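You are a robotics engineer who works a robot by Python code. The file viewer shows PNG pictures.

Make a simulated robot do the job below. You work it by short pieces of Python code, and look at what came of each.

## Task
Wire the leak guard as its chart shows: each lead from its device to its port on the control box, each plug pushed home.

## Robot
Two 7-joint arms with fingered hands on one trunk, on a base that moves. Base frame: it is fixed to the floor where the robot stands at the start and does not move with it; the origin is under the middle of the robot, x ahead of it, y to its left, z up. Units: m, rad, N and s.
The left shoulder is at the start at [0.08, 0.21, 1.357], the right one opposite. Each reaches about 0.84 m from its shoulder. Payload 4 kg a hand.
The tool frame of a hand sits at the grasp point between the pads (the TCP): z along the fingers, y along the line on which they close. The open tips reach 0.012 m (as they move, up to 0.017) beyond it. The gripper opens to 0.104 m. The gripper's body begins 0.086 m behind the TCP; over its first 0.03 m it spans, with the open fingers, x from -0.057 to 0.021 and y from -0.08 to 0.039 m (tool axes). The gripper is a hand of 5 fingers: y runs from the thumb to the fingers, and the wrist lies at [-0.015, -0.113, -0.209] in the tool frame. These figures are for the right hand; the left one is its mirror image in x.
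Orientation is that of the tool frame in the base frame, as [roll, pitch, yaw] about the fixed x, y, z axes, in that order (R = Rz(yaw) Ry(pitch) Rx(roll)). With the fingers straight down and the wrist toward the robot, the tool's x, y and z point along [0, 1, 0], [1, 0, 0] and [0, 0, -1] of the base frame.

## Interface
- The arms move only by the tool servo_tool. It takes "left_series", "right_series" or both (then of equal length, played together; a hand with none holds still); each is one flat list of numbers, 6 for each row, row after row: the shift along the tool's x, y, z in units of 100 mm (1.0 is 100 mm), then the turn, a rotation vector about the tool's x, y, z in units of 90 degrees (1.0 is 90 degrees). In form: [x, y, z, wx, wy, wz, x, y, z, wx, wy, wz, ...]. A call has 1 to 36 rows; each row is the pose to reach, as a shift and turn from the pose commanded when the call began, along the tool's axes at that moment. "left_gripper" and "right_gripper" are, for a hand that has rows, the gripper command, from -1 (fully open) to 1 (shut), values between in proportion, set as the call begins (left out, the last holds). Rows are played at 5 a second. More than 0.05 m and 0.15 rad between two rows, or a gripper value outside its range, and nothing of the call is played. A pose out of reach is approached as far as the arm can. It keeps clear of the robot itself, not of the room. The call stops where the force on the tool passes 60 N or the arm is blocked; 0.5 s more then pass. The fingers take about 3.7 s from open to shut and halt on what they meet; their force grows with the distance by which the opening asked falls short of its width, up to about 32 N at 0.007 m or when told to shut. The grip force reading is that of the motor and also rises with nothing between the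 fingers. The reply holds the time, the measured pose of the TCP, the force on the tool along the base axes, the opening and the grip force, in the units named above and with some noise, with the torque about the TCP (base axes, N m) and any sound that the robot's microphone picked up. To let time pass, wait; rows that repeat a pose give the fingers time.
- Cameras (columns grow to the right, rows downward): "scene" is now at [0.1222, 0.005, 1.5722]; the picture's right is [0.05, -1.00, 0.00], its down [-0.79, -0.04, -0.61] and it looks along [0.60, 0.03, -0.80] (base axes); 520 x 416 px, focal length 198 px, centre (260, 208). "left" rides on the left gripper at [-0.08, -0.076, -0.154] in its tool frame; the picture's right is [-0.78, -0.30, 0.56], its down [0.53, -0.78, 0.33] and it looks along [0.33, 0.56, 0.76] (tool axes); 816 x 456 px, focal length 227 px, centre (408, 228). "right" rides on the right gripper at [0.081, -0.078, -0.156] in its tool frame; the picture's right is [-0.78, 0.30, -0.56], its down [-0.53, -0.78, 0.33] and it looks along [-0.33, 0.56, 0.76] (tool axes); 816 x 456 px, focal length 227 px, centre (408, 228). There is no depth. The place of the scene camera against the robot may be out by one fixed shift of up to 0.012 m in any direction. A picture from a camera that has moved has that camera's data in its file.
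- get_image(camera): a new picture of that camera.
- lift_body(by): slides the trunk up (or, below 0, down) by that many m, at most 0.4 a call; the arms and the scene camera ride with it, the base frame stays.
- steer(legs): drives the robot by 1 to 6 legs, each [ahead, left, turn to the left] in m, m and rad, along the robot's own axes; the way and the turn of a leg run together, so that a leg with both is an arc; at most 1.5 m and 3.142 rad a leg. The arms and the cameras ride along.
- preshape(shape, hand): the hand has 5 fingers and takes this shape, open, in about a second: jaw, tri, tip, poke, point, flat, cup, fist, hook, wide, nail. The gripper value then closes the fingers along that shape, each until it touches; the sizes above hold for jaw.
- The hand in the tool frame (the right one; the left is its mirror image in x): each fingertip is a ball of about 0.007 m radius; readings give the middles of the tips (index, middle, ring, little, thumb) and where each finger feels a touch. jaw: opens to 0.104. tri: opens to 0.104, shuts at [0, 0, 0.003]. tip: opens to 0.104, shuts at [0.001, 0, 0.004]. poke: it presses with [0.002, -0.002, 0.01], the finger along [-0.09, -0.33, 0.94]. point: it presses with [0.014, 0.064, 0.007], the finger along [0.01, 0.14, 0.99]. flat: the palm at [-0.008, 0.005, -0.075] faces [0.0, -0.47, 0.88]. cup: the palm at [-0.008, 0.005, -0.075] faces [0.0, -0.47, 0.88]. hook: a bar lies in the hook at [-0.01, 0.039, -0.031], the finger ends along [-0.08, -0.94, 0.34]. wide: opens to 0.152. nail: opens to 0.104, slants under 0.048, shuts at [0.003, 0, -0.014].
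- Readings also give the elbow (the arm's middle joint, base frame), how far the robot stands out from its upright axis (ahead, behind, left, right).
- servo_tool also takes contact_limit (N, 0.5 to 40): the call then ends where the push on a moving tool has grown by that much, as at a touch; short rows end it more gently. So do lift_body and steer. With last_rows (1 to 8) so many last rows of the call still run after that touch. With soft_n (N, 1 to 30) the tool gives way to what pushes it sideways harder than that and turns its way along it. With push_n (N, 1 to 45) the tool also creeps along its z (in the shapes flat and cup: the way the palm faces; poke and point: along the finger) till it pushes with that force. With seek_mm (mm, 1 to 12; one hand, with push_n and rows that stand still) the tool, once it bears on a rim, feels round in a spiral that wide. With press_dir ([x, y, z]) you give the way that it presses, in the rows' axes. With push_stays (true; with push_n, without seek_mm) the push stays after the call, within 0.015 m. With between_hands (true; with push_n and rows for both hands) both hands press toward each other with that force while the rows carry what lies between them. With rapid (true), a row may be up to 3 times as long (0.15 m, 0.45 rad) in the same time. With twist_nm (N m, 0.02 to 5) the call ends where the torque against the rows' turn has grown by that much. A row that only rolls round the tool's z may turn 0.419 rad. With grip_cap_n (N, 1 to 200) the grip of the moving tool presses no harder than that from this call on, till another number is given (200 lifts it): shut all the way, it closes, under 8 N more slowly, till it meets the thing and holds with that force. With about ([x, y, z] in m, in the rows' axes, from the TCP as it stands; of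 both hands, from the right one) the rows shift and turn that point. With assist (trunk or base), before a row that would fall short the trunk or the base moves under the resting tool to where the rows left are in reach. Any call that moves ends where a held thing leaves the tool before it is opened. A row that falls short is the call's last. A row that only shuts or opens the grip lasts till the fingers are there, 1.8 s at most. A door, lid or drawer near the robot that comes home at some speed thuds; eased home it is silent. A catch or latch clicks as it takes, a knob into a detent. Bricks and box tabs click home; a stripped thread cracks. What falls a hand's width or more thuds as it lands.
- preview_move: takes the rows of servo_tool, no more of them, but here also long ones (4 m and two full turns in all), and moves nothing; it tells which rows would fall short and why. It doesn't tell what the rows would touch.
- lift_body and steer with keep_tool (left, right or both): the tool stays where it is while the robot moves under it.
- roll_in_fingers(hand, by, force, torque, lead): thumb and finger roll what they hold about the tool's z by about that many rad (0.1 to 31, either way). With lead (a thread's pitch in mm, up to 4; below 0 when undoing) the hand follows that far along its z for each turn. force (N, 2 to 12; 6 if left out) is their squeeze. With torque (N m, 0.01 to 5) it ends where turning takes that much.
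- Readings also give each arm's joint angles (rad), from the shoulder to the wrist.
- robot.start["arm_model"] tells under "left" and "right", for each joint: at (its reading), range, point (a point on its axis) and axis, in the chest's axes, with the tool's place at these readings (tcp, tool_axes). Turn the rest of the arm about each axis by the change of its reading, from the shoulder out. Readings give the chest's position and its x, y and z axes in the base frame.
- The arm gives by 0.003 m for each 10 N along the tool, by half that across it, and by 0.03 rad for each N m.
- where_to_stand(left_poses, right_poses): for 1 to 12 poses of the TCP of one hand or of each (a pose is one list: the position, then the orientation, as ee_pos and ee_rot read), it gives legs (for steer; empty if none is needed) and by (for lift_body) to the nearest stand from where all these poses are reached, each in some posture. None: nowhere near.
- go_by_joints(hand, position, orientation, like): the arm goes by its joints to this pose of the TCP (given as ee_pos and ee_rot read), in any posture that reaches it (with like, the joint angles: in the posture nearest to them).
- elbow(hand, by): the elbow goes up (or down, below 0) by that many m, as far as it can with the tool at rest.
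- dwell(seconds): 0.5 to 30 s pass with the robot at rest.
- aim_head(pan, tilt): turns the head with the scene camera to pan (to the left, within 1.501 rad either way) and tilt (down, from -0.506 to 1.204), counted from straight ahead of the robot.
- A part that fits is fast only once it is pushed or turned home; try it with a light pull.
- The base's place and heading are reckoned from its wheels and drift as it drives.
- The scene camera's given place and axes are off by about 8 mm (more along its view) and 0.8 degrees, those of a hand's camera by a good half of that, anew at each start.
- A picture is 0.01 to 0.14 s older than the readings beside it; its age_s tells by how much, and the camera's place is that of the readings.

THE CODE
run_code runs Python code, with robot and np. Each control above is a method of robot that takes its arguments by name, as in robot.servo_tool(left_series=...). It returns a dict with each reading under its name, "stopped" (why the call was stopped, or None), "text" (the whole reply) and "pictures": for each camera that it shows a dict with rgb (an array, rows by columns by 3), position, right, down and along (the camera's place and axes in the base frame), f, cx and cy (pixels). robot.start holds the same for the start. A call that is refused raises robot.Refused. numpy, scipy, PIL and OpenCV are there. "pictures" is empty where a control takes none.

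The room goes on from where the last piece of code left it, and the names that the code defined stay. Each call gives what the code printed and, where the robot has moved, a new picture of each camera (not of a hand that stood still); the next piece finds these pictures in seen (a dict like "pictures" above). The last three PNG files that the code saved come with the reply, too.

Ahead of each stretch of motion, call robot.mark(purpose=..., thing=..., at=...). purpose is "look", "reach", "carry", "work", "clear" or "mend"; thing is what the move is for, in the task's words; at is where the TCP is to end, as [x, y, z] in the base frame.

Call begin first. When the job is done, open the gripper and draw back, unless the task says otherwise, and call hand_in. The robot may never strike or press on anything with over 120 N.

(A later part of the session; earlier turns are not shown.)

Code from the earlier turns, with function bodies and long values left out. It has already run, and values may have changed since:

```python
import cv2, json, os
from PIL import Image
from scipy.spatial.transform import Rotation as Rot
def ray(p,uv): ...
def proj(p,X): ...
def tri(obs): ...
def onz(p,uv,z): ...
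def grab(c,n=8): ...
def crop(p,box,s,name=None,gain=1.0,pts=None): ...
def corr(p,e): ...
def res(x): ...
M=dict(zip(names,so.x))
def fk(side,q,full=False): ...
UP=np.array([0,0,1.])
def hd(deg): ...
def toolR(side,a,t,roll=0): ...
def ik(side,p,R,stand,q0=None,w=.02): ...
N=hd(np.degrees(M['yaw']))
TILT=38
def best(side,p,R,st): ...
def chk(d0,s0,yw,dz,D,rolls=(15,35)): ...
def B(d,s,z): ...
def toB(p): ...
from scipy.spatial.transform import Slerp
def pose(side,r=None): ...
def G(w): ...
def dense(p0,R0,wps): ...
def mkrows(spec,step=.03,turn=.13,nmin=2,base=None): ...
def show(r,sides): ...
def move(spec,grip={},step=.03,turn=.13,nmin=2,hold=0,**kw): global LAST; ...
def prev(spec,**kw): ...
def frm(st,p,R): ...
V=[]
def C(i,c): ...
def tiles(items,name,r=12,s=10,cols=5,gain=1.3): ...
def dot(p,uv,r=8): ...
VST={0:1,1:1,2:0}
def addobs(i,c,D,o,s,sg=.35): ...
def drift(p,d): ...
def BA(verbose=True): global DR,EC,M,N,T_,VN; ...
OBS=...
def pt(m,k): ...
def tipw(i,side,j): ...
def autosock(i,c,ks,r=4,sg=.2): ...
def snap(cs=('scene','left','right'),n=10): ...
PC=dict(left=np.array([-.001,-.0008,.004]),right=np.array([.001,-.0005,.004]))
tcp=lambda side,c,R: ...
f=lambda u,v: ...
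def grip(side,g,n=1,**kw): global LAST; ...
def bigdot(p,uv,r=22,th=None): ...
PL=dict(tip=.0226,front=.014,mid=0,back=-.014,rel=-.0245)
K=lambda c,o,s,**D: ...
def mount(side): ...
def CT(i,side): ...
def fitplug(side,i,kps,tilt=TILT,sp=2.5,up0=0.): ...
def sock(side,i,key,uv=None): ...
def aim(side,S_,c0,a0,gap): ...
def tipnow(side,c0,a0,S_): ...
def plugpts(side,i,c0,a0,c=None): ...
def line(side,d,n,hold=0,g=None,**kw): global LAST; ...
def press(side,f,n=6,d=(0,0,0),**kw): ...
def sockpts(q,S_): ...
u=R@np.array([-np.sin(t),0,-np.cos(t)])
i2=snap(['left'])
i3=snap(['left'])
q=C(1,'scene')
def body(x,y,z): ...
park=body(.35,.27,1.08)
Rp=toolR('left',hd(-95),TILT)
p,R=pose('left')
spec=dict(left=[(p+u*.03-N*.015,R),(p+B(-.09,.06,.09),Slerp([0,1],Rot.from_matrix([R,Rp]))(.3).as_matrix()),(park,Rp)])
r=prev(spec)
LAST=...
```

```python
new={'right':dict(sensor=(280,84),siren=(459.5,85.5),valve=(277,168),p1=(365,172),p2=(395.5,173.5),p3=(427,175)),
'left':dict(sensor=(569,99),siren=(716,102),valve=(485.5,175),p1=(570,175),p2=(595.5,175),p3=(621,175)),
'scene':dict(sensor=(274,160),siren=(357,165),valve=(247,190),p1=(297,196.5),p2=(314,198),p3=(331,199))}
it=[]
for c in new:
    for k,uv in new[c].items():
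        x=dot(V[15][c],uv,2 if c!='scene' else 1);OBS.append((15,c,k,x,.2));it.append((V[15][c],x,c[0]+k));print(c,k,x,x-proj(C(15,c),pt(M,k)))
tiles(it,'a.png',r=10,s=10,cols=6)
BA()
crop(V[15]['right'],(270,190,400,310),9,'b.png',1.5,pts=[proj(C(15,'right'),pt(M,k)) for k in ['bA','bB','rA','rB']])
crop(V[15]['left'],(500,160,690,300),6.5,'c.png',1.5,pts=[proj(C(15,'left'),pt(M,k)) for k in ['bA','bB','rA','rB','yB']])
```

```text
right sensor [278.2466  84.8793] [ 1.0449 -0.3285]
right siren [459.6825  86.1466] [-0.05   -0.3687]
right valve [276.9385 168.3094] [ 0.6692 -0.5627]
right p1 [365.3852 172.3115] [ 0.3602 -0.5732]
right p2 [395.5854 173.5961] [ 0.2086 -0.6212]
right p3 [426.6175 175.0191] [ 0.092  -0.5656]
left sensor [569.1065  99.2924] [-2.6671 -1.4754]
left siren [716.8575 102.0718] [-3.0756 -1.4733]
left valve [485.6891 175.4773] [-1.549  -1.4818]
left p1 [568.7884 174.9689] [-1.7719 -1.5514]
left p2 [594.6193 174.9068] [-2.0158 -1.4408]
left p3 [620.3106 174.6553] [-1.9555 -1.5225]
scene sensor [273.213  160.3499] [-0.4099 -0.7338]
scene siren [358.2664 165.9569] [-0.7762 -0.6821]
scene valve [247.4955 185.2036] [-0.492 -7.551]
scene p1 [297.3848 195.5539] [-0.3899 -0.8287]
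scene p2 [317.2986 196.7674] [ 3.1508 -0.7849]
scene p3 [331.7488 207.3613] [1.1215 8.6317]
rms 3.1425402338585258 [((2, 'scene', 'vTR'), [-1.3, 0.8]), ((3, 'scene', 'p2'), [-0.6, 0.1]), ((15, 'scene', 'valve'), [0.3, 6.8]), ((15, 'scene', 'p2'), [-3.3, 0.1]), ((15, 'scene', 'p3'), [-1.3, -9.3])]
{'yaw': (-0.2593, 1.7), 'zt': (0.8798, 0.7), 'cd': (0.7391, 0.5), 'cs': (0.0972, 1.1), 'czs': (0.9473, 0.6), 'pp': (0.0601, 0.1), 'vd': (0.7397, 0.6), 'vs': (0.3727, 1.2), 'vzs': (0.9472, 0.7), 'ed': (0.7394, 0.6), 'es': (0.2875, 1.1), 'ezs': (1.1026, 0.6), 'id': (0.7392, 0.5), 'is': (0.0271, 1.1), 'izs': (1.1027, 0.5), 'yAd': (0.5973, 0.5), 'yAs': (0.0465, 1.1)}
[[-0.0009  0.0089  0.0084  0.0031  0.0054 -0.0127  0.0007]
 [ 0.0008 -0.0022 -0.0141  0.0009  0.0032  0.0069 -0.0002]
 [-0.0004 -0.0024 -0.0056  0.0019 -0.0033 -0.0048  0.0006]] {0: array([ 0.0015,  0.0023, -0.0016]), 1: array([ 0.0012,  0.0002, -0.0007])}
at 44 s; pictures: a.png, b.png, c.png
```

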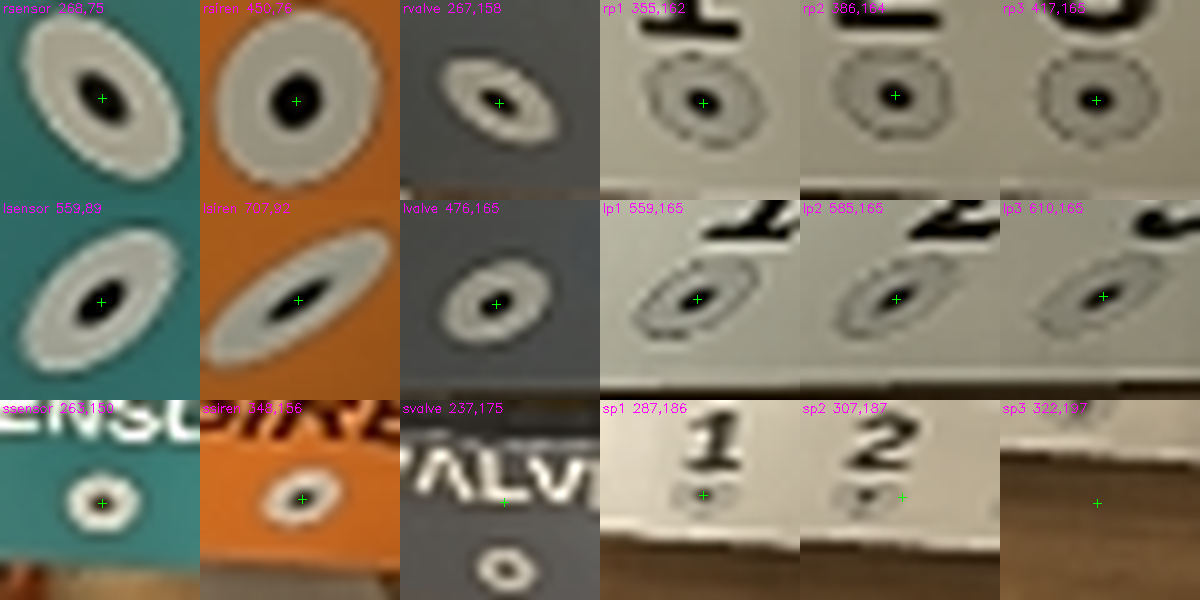

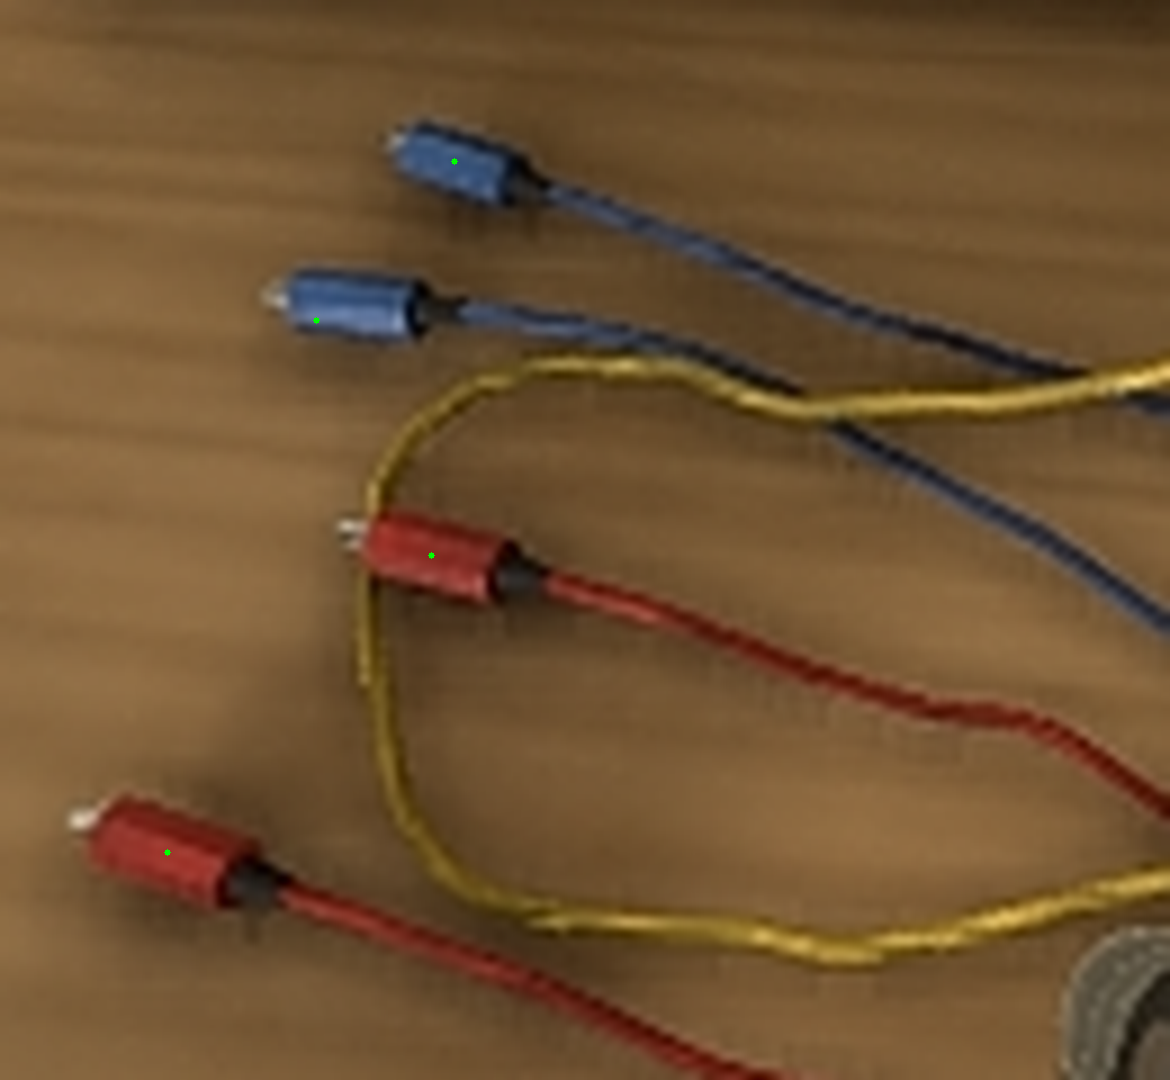

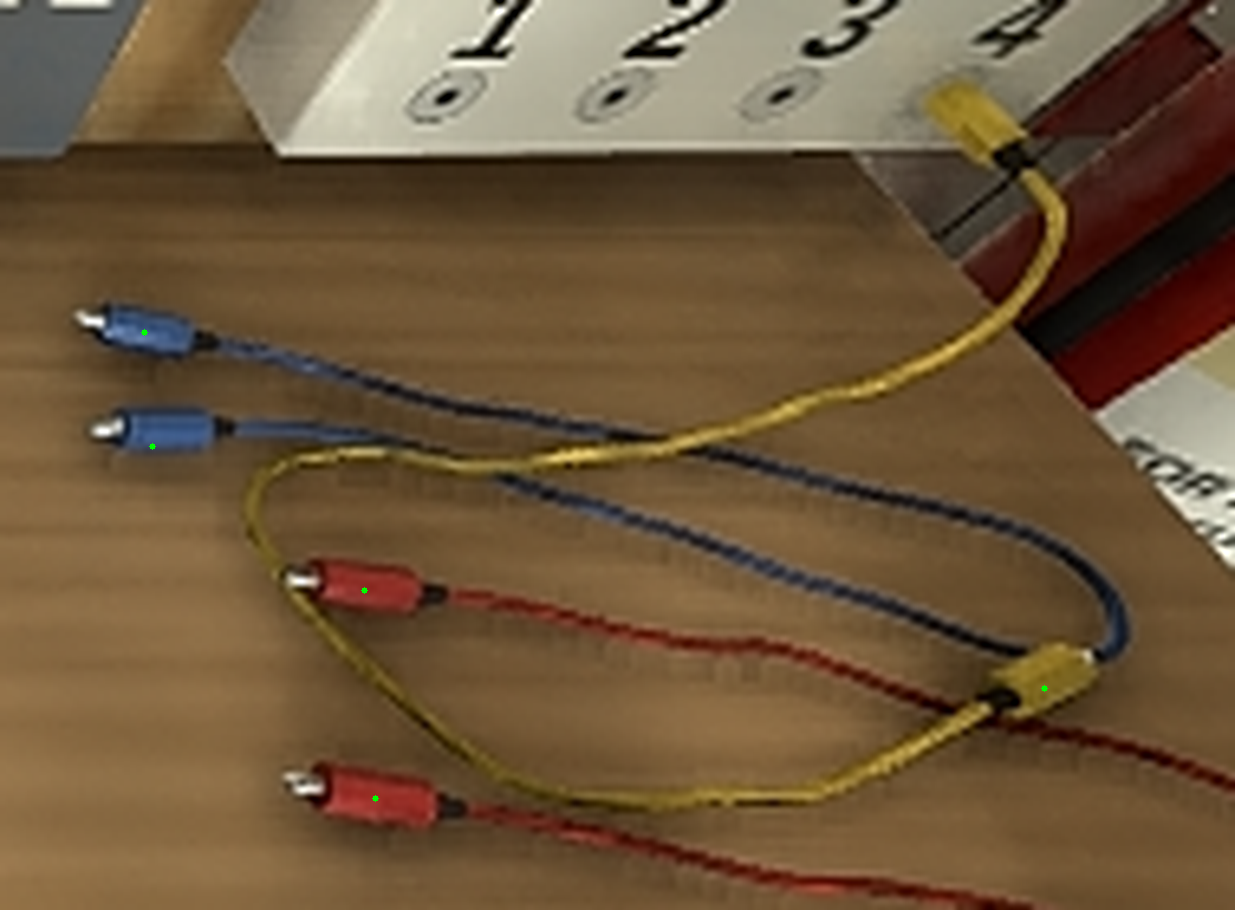

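```python
OBS=[o for o in OBS if o[:3] not in[(15,'scene','valve'),(15,'scene','p2'),(15,'scene','p3')]]+[(15,'scene','valve',np.array([247.6,191.9]),.2),(15,'scene','p2',np.array([313.8,196.7]),.25)]
addobs(15,'right',dict(bA=(459,163),rB=(171,852)),[270,190],9);addobs(15,'left',dict(bA=(146,331),rB=(374,795)),[500,160],6.5)
BA()
def lying(i,c,o,s,tip,front,back,rel,q=None):
    q=q or C(i,c);z=M['zt']+.008;X=np.array([onz(q,np.array(v)/s+o,z) for v in(tip,front,back,rel)]);l=np.array([PL[k] for k in('tip','front','back','rel')])
    A=np.linalg.lstsq(np.c_[np.ones(4),l],X,rcond=None)[0];h=np.degrees(np.arctan2(A[1,1],A[1,0]));print(c,'centre',toB(A[0]),'heading',round(h,1),'scale',round(np.linalg.norm(A[1]),3));return A[0],h
c1,h1=lying(15,'right',[270,190],9,(262,297),(293,299),(417,308),(460,311))
c2,h2=lying(15,'left',[500,160],6.5,(90,431),(120,431),(210,428),(237,428))
pc=(c1+c2)/2;a=hd((h1+h2)/2);Rg=toolR('right',a,TILT)
spec=dict(right=[(tcp('right',pc-a*.022+UP*.03,Rg),Rg)]);r=prev(spec)
if r['text'].startswith('every row'):
    robot.mark(purpose='reach',thing='blue lead',at=tcp('right',pc,Rg).tolist())
    move(spec,grip=dict(right=G(.023)));i=snap();print(LAST['right_fingertips'])
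    crop(V[i]['right'],(345,230,445,320),12,'a.png',1.8,pts=[proj(C(i,'right'),pc)])
    crop(V[i]['left'],(500,180,620,270),10,'b.png',1.8)
```

```text
rms 0.6842536898873355 [((2, 'scene', 'vTR'), [-1.3, 0.8]), ((3, 'scene', 'p2'), [-0.6, 0.1])]
{'yaw': (-0.2588, 1.6), 'zt': (0.88, 0.6), 'cd': (0.7391, 0.5), 'cs': (0.0968, 1.1), 'czs': (0.9472, 0.6), 'pp': (0.0601, 0.1), 'vd': (0.7396, 0.6), 'vs': (0.3723, 1.2), 'vzs': (0.9471, 0.7), 'ed': (0.7395, 0.5), 'es': (0.2872, 1.1), 'ezs': (1.1025, 0.6), 'id': (0.7392, 0.5), 'is': (0.0268, 1.1), 'izs': (1.1027, 0.5), 'yAd': (0.5972, 0.5), 'yAs': (0.0462, 1.1)}
[[-0.0033  0.0085  0.0082  0.0022  0.0087 -0.0116  0.0002]
 [ 0.0007 -0.0021 -0.0142  0.0009  0.0035  0.0073  0.0002]
 [-0.0006 -0.0024 -0.0058  0.0013 -0.0028 -0.0044  0.0007]] {0: array([ 0.0015,  0.0018, -0.0004]), 1: array([ 0.001 , -0.0004,  0.0004])}
right centre [0.6483 0.2908 0.888 ] heading 75.0 scale 0.987
left centre [0.6493 0.2922 0.888 ] heading 75.2 scale 1.065
13 rows: every row is in reach
right fingertips at the last pose, as now bent (base frame): [[0.72, 0.088, 0.917], [0.683, 0.058, 0.952], [0.674, 0.042, 0.948], [0.67, 0.03, 0.947], [0.67, 0.1, 0.918]]
t 47.5 stopped: None
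  right [0.696  0.0916 0.9201] B [0.6494 0.2666 0.9201] F(B) [-0.9 -1.1  0.7] w 0.0241 g 0.1 q [0.819, 0.396, -1.251, 1.587, 0.583, -0.838, 0.651]
  > right joints allow a turn about the tool's z of: [2.967, -2.967]
  err right [ 0.4 -0.8 -0.7] [-0.06  0.04 -0.08]
view 16
[[0.0, 0.0186, 0.003], [-0.0083, -0.0045, -0.0464], [-0.0244, -0.0063, -0.0552], [-0.0353, -0.0083, -0.0616], [-0.0001, -0.0197, 0.0026]]
at 47 s; pictures: scene, right, a.png, b.png
```

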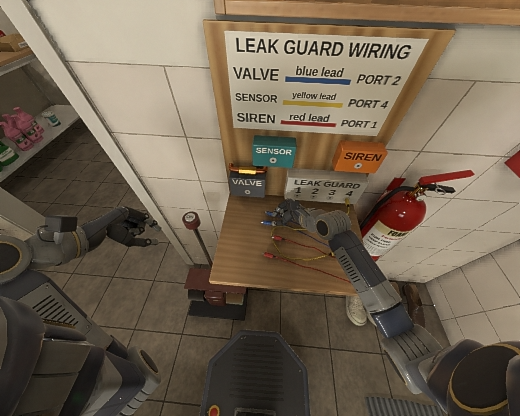

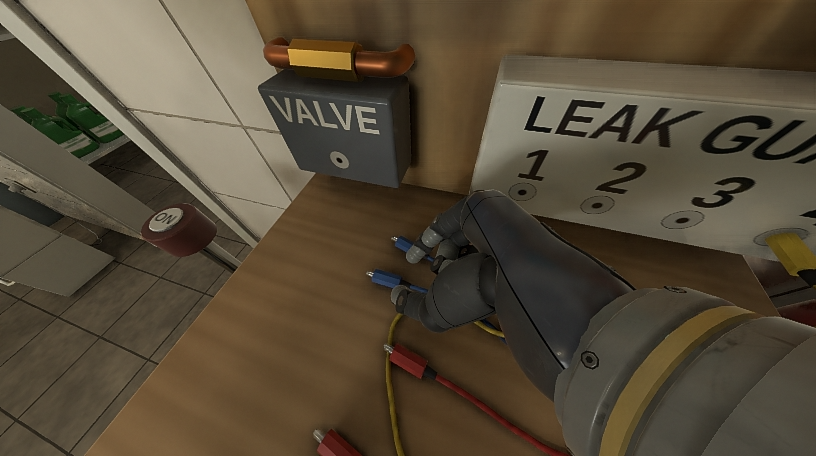

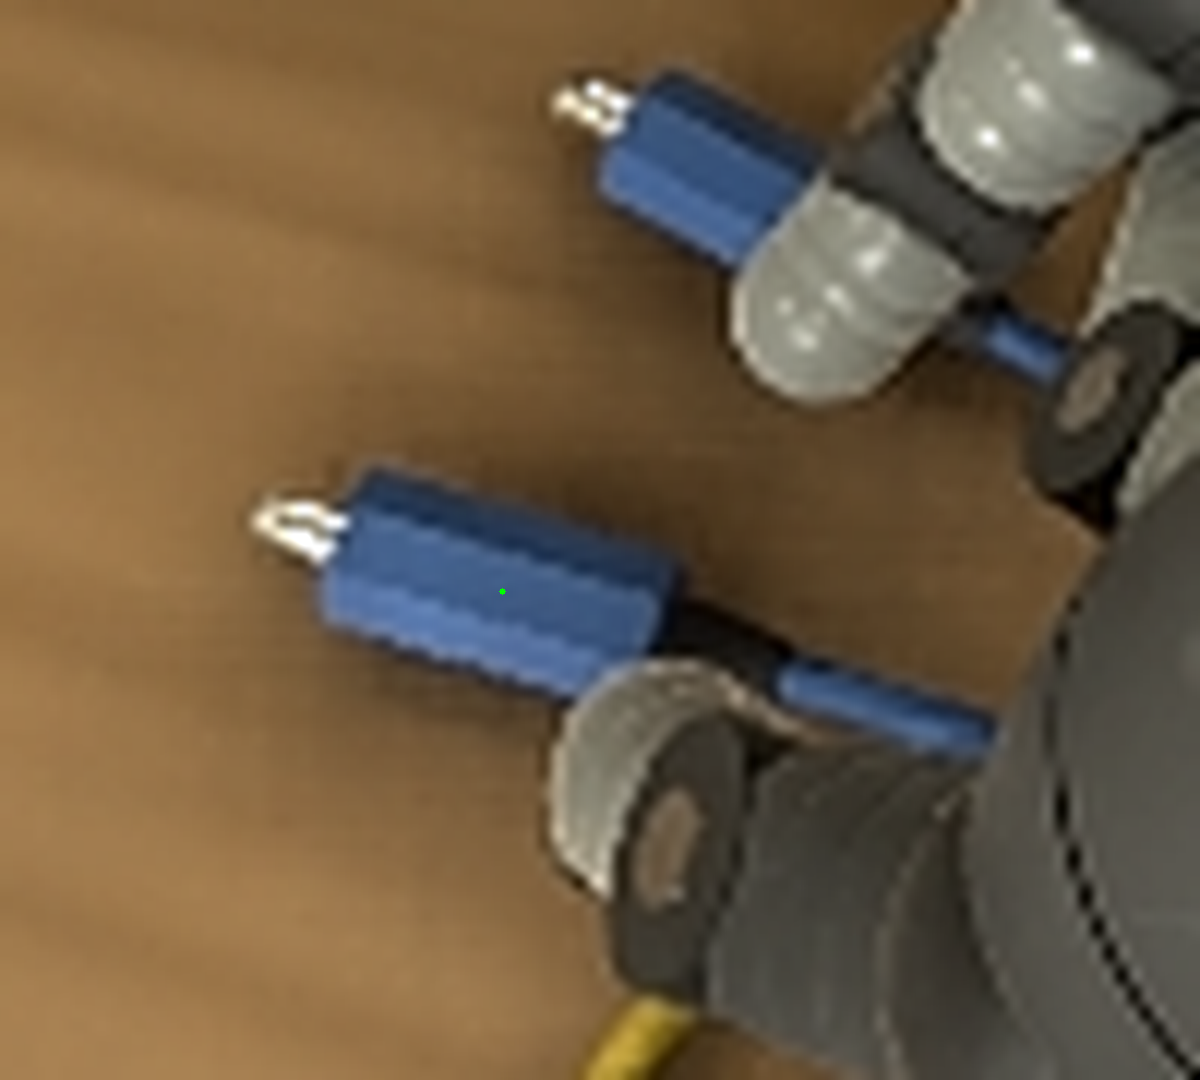

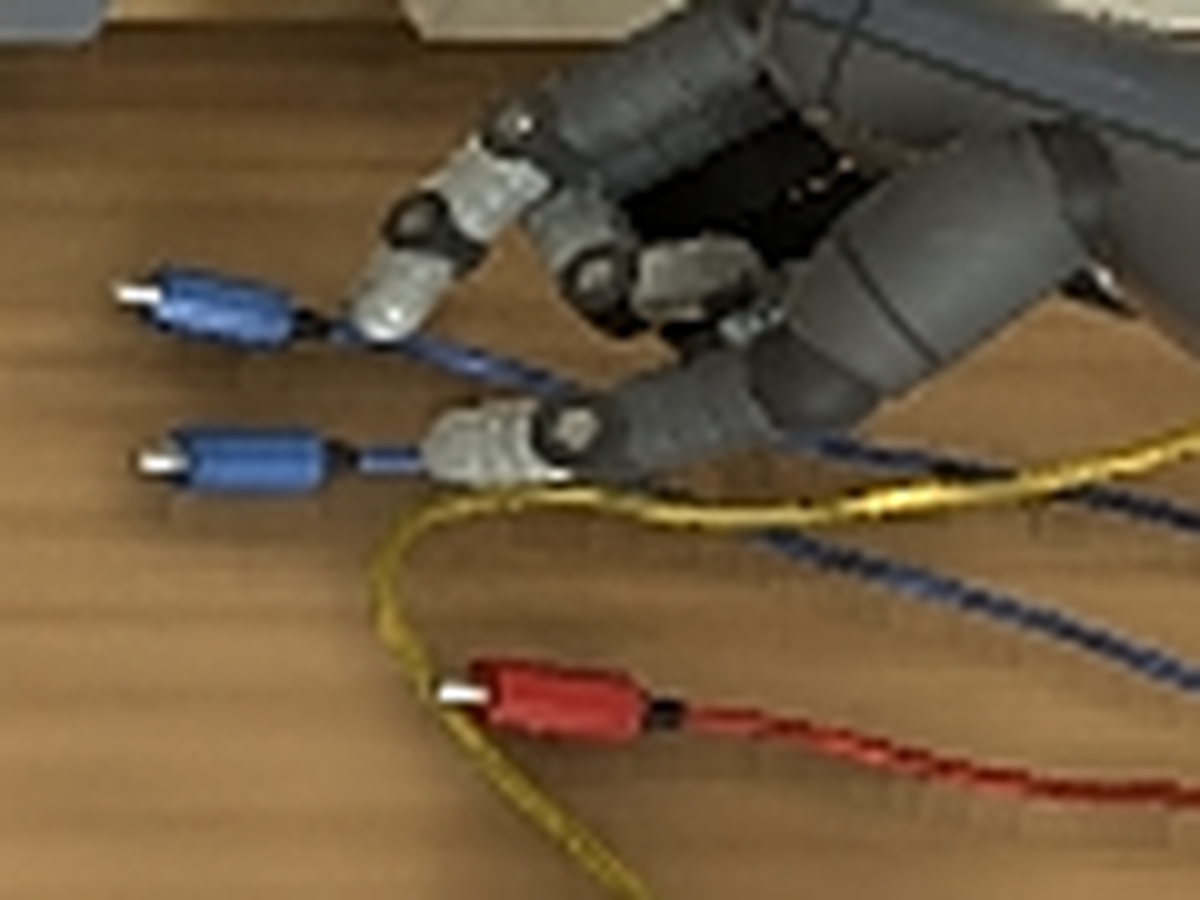

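```python
it=autosock(16,'right',['valve','p1','p2'],3)
addobs(16,'right',{tipw(16,'right',0):(820,315)},[345,230],12,.7);addobs(16,'left',{tipw(16,'right',0):(390,305),tipw(16,'right',4):(468,445)},[500,180],10,.7)
BA()
pc,h=lying(16,'right',[345,230],12,(250,517),(345,543),(660,630),(783,677),CT(16,'right'))
PC['right']=np.array([0,-.0005,.0032])
a=hd(h+.5);Rg=toolR('right',a,TILT);g=pc-a*.001;g[2]=.8878
move(dict(right=[(tcp('right',g-a*.003+UP*.012,Rg),Rg),(tcp('right',g,Rg),Rg)]),step=.006,contact_limit=3)
p,R=pose('right');print('pinch centre',toB(p+R@PC['right']))
i=snap();crop(V[i]['right'],(360,230,450,310),12,'a.png',1.8)
```

```text
rms 0.7063048882224604 [((2, 'scene', 'vTR'), [-1.3, 0.8]), ((3, 'scene', 'p2'), [-0.6, 0.1]), ((16, 'right', 'F16r0'), [0.5, -2.5])]
{'yaw': (-0.259, 1.5), 'zt': (0.8802, 0.6), 'cd': (0.7394, 0.4), 'cs': (0.097, 1.1), 'czs': (0.9474, 0.5), 'pp': (0.0601, 0.1), 'vd': (0.7398, 0.6), 'vs': (0.3726, 1.1), 'vzs': (0.9473, 0.6), 'ed': (0.7396, 0.5), 'es': (0.2874, 1.0), 'ezs': (1.1028, 0.5), 'id': (0.7395, 0.5), 'is': (0.0269, 1.0), 'izs': (1.1029, 0.5), 'yAd': (0.5974, 0.5), 'yAs': (0.0464, 1.0)}
[[-0.0032  0.0087  0.0079  0.0028  0.0086 -0.0116  0.0002]
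 [ 0.0008 -0.0022 -0.0143  0.0013  0.0034  0.0073  0.0001]
 [-0.0004 -0.0023 -0.006   0.0018 -0.0029 -0.0039  0.0007]] {0: array([ 0.0016,  0.0017, -0.0003]), 1: array([ 0.0012, -0.0003,  0.0002])}
right centre [0.6493 0.2917 0.8882] heading 74.6 scale 0.997
t 50.0 stopped: stopped in row 8 (right hand): the force on the tool changed by as much as was asked; the commanded pose now lies on the row's line, as far along as the tool got
  right [0.7006 0.1141 0.8919] B [0.648  0.2897 0.8919] F(B) [ 0.9 -0.2  0. ] w 0.0244 g 0.1 q [0.737, 0.37, -1.241, 1.501, 0.527, -0.747, 0.682]
  > right joints allow a turn about the tool's z of: [2.967, -0.349]
  > stopped in row 8 (right hand): the force on the tool changed by as much as was asked; the commanded pose now lies on the row's line, as far along as the tool got
  err right [-1.5  1.4  1.6] [-0.06  0.04 -0.09]
pinch centre [0.6475 0.2917 0.8894]
view 17
at 50 s; pictures: scene, right, a.png
```

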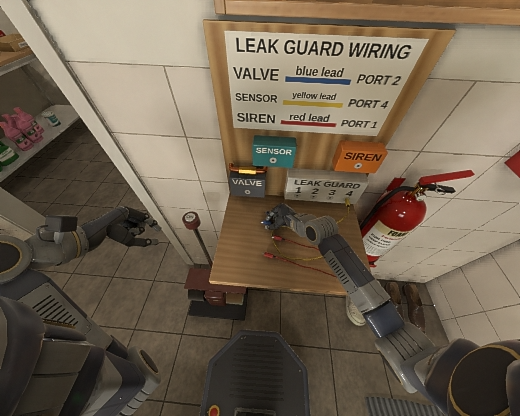

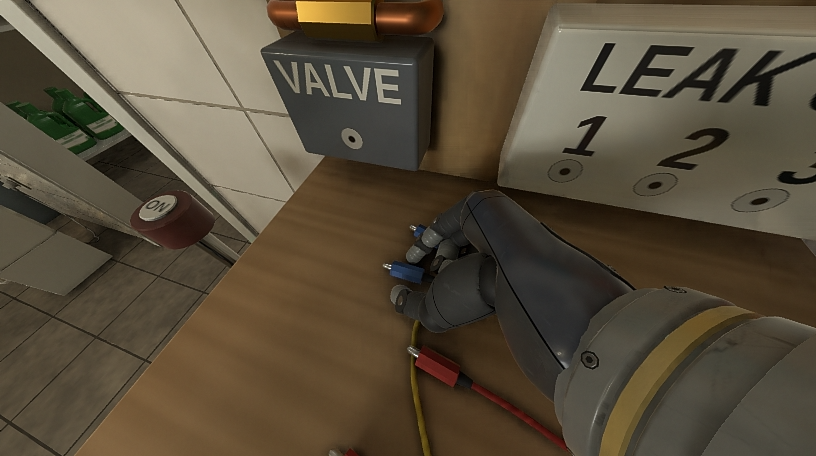

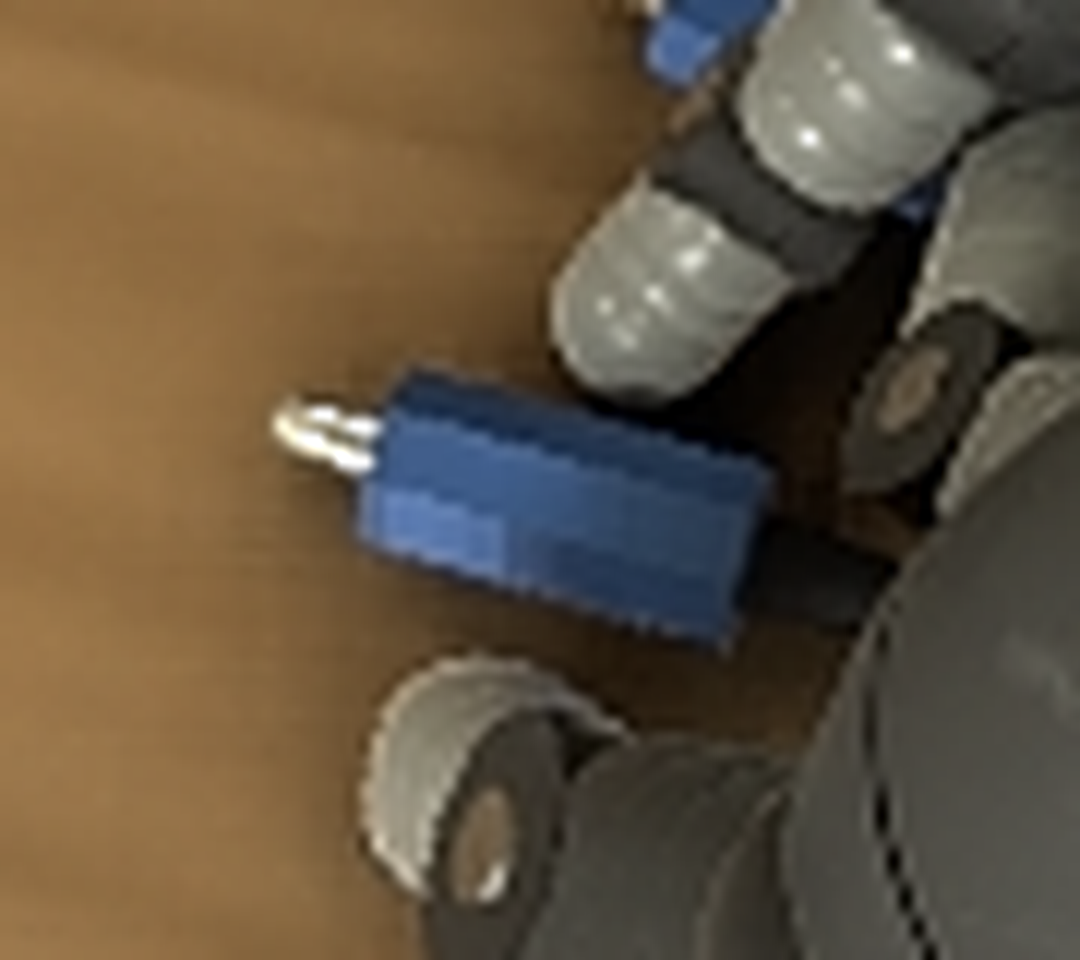

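```python
line('right',B(.0015,-.0005,-.0008),1,hold=3,g=1,grip_cap_n=13);print(LAST['right_fingertips'])
p,R=pose('right');print('pinch centre',toB(p+R@PC['right']))
i=snap();crop(V[i]['right'],(360,230,450,310),12,'a.png',1.8)
crop(V[i]['left'],(500,200,570,250),15,'b.png',1.8)
```

```text
t 51.3 stopped: None
  right [0.7022 0.1124 0.8916] B [0.65   0.2885 0.8916] F(B) [-1.4 -0.3  2.7] w 0.0096 g 12.9 q [0.733, 0.377, -1.239, 1.492, 0.538, -0.742, 0.679]
  > left_mean force: [0.03, -0.1, 0.07]
  > right_mean force: [-0.61, 0.12, 2.28]
  > right_touch: [[-0.0005, 0.0056, 0.0045], -, -, -, [-0.0008, -0.0076, 0.0041]]
  > right joints allow a turn about the tool's z of: [2.967, -0.349]
  moment [0.0071 0.0122 0.01  ]
[[0.0007, 0.0097, 0.0039], [-0.0094, -0.0026, -0.05], [-0.0248, -0.0072, -0.0574], [-0.0363, -0.0081, -0.065], [0.0019, -0.0124, 0.0034]]
pinch centre [0.6495 0.2905 0.8891]
view 18
at 51 s; pictures: scene, right, a.png, b.png
```

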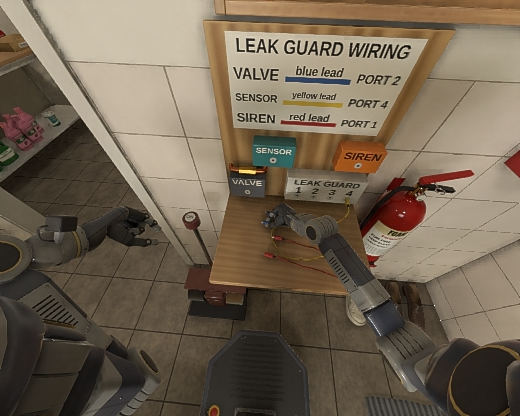

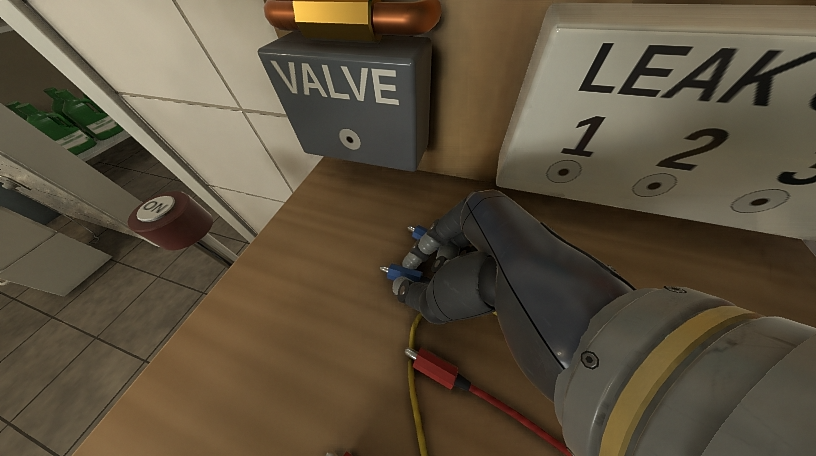

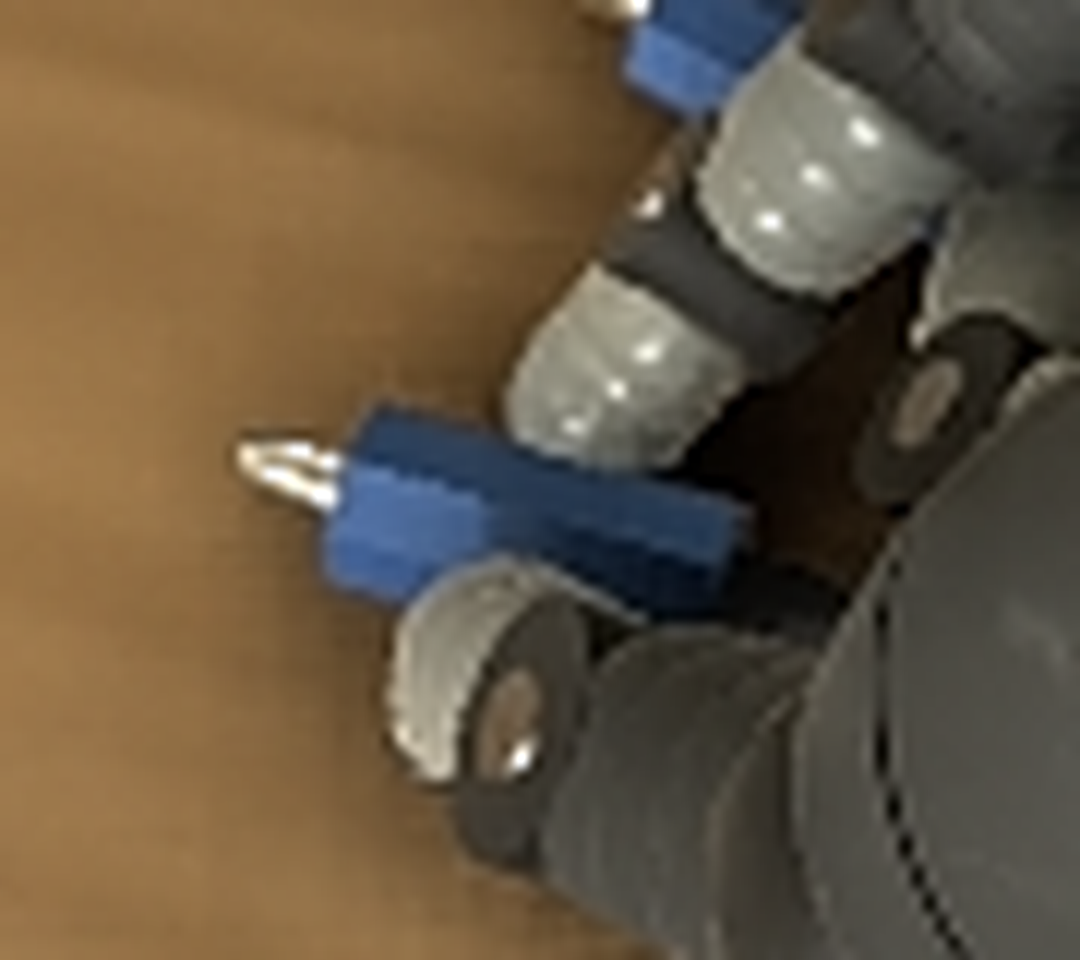

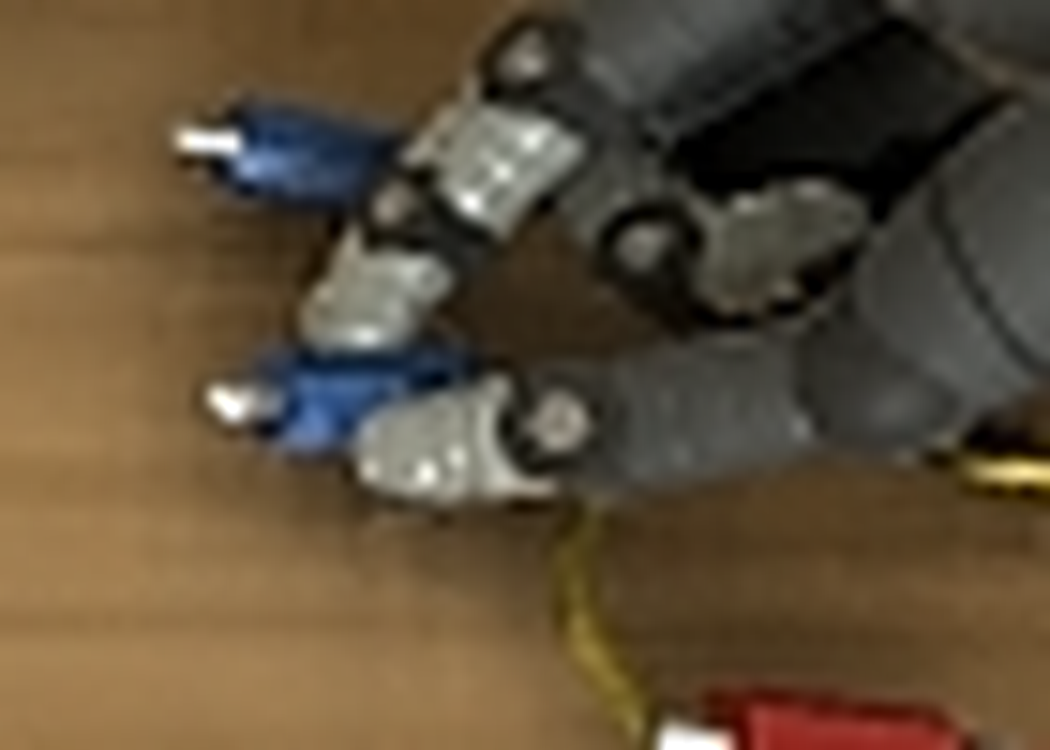

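```python
def carry(side,key,what,roll=25,lift=.025,mid=.02,gap=.012):
    Ri=toolR(side,N,TILT,roll*(1 if side=='right' else -1));s=pt(M,key);pre=tcp(side,s-N*(.0235+gap),Ri)
    p,R=pose(side);Rm=Slerp([0,1],Rot.from_matrix([R,Ri]))
    spec={side:[(p+UP*lift,R),(p*.35+pre*.65+UP*mid-N*.005,Rm(.7).as_matrix()),(pre,Ri)]}
    r=prev(spec,turn=.12)
    if not r['text'].startswith('every row'): return None
    robot.mark(purpose='carry',thing=what,at=pre.tolist())
    move(spec,turn=.12);i=snap();print(LAST[side+'_fingertips']);look(side,key,i);return i
BOX=dict(right=(340,235,440,305),left=(376,235,476,305))
def look(side,key,i,pl=None):
    o='left' if side=='right' else 'right';s=pt(M,key)
    crop(V[i][side],BOX[side],12,'a.png',1.8,pts=[proj(CT(i,side),s)]+(plugpts(side,i,*pl) if pl else []))
    uv=proj(C(i,o),s);x,y=int(uv[0])//10*10,int(uv[1])//10*10;bx=(x-30,y-20,x+40,y+50);print('other box',bx)
    crop(V[i][o],bx,15,'b.png',1.8,pts=[uv]+(plugpts(side,i,*pl,o) if pl else []))
autosock(17,'right',['valve','p1','p2'],3)
i=carry('right','valve','blue lead to the valve')
```

```text
24 rows: every row is in reach
right fingertips at the last pose, as now bent (base frame): [[0.775, 0.17, 0.943], [0.734, 0.177, 0.982], [0.718, 0.186, 0.981], [0.706, 0.191, 0.979], [0.779, 0.189, 0.953]]
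t 52.4 stopped: stopped in row 4 (right hand): the held thing left the tool; the commanded pose is now the measured one
  right [0.7036 0.1131 0.9196] B [0.6512 0.2895 0.9196] F(B) [-0.1 -0.7 -0.3] w 0.0001 g 0.4 q [0.714, 0.396, -1.206, 1.567, 0.518, -0.822, 0.737]
  > right joints allow a turn about the tool's z of: [2.967, -2.967]
  > stopped in row 4 (right hand): the held thing left the tool; the commanded pose is now the measured one
  err right [-70.3 -65.7 -29.8] [-23.63 -13.98  87.78]
view 19
[[0.0007, 0.0074, 0.0043], [-0.009, -0.0043, -0.0498], [-0.0253, -0.0077, -0.0583], [-0.0362, -0.0086, -0.0638], [0.0005, -0.0061, 0.0035]]
other box (450, 150, 520, 220)
at 52 s; pictures: scene, right, a.png, b.png
```

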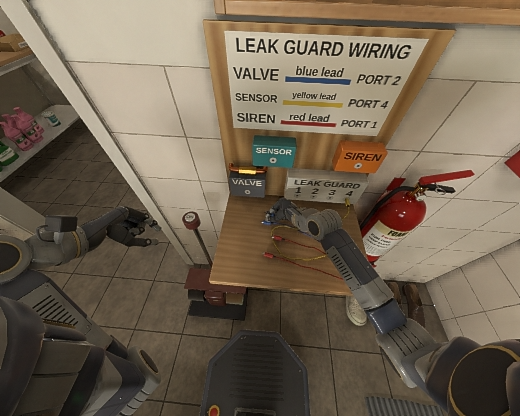

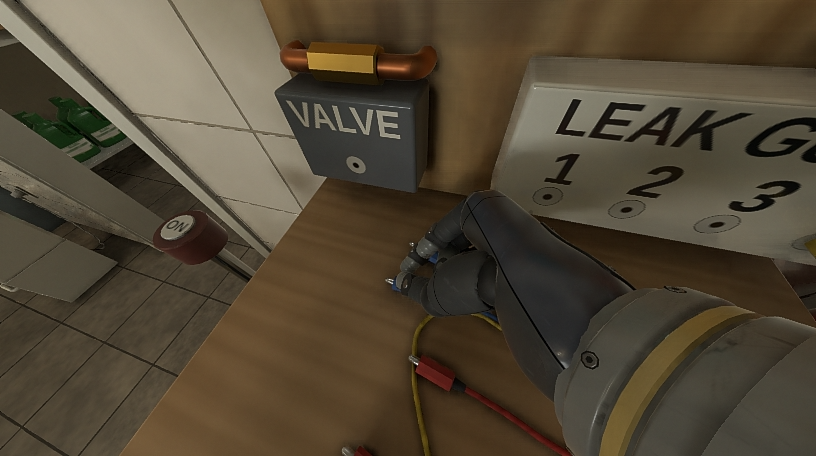

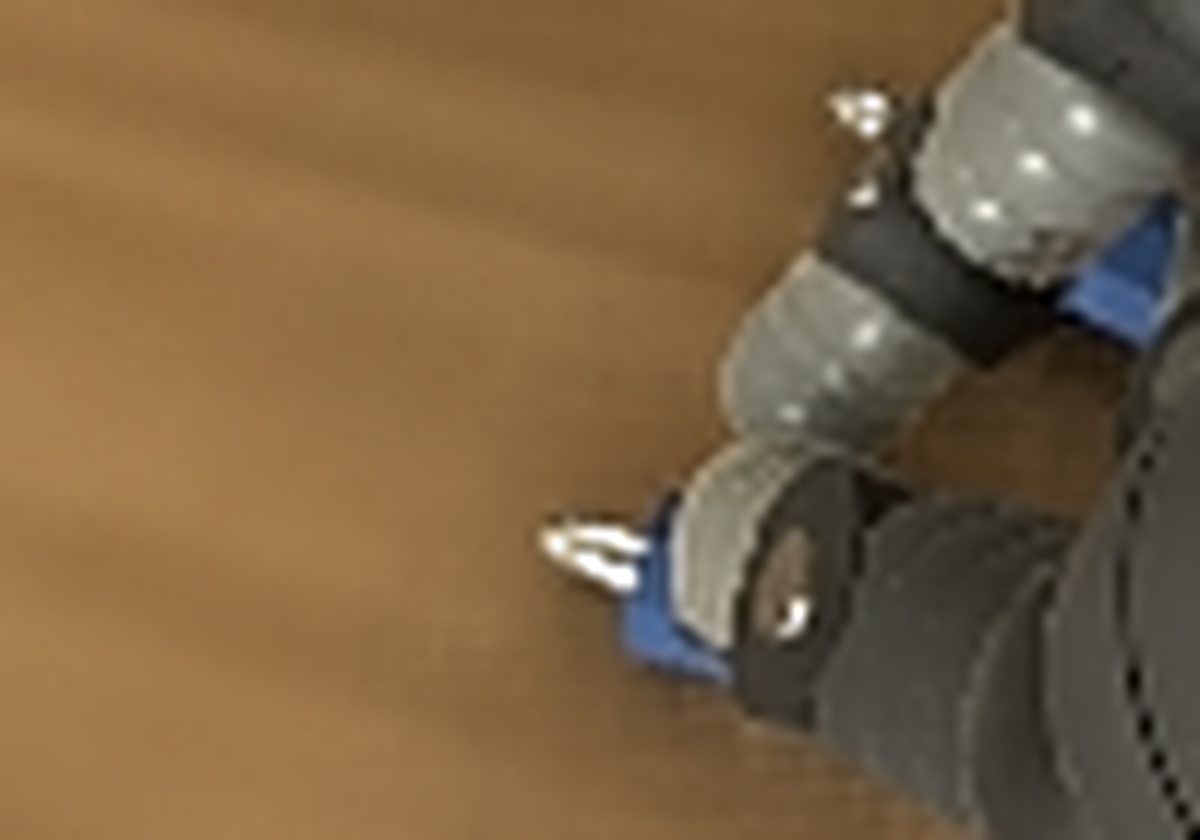

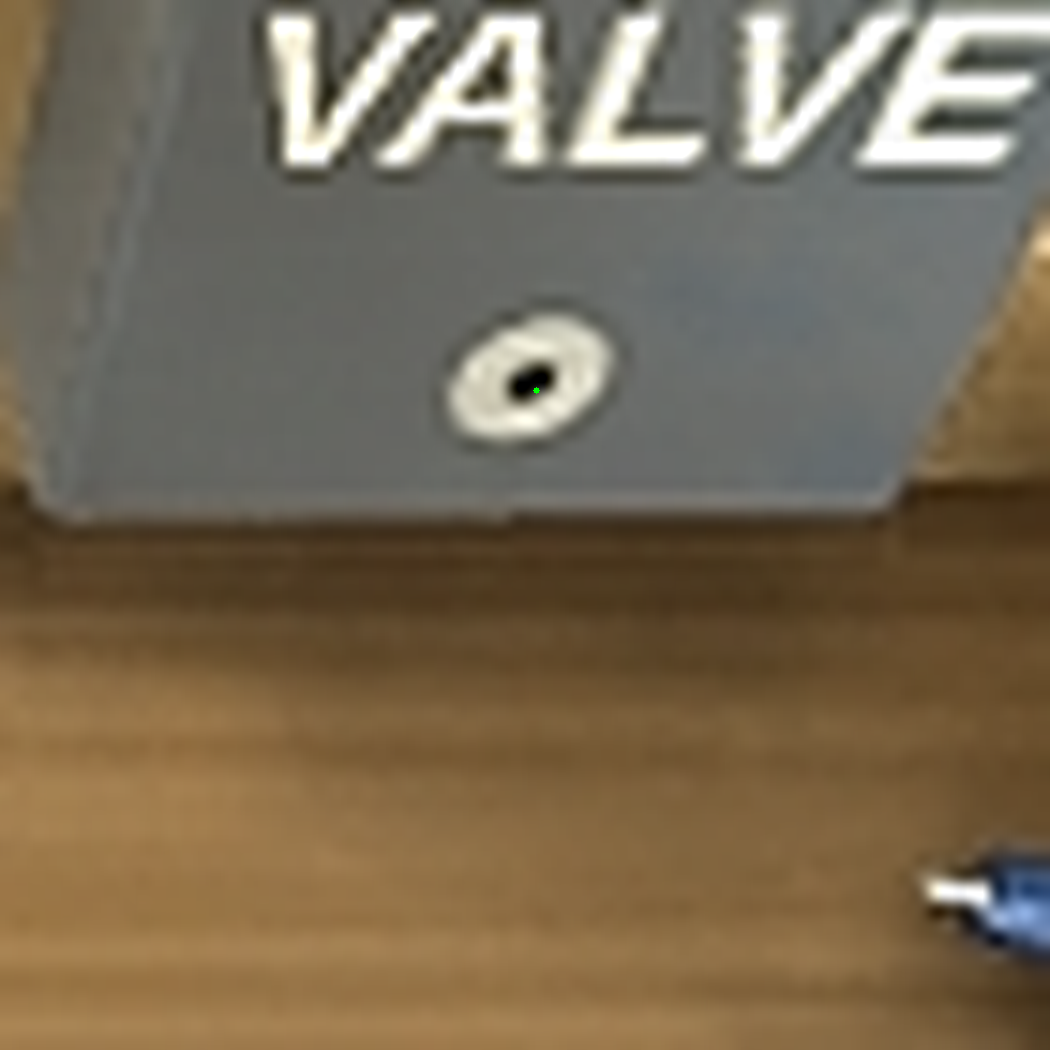

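```python
def strip(q,c,a,half=.011,ln=.02,res=.00008):
    v=c-q['position'];v/=np.linalg.norm(v);n=np.cross(a,v);n/=np.linalg.norm(n)
    if n@N<0 and abs(a@N)<.9:n=-n
    ls=np.arange(-ln,ln+.006,res);ws=np.arange(half,-half,-res)
    X=c+ls[None,:,None]*a+ws[:,None,None]*n;uv=proj(q,X).astype(np.float32)-.5
    im=cv2.remap(np.asarray(q['rgb'],np.float32),uv[...,0],uv[...,1],cv2.INTER_CUBIC)
    im=np.clip(im*2,0,255).astype(np.uint8).copy()
    for w in range(-10,11,1): y=int((half-w/1000)/res);cv2.line(im,(0,y),(14 if w%5==0 else 6,y),(0,255,0),1)
    vp=v-a*(v@a);cv2.putText(im,'view %.0f deg'%np.degrees(np.arccos(-vp[2]/np.linalg.norm(vp))),(20,14),0,.5,(255,255,255),1)
    return im
def CD(i,c): return drift(C(i,c),DR.get(VST[i]))
ims=[strip(CD(4,'left'),pt(M,'yA'),hd(-103.4)),strip(CD(4,'left'),pt(M,'yB'),hd(-91)),strip(CD(17,'right'),pc,hd(74.6)),strip(CD(18,'right'),pc,hd(74.6)),strip(CD(17,'right'),pt(M,'rA'),hd(64)),strip(CD(11,'left'),pt(M,'p4')-N*.015,N),strip(CD(4,'left'),pt(M,'bA'),hd(58)),strip(CD(10,'left'),pt(M,'rB'),hd(61))]
Image.fromarray(np.vstack([np.hstack(ims[k:k+2]) for k in range(0,8,2)])).save('a.png')
crop(V[19]['left'],(500,185,580,245),15,'b.png',1.8)
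crop(V[16]['right'],(740,215,816,290),12,'c.png',2)
```

```text
at 52 s; pictures: a.png, b.png, c.png
```

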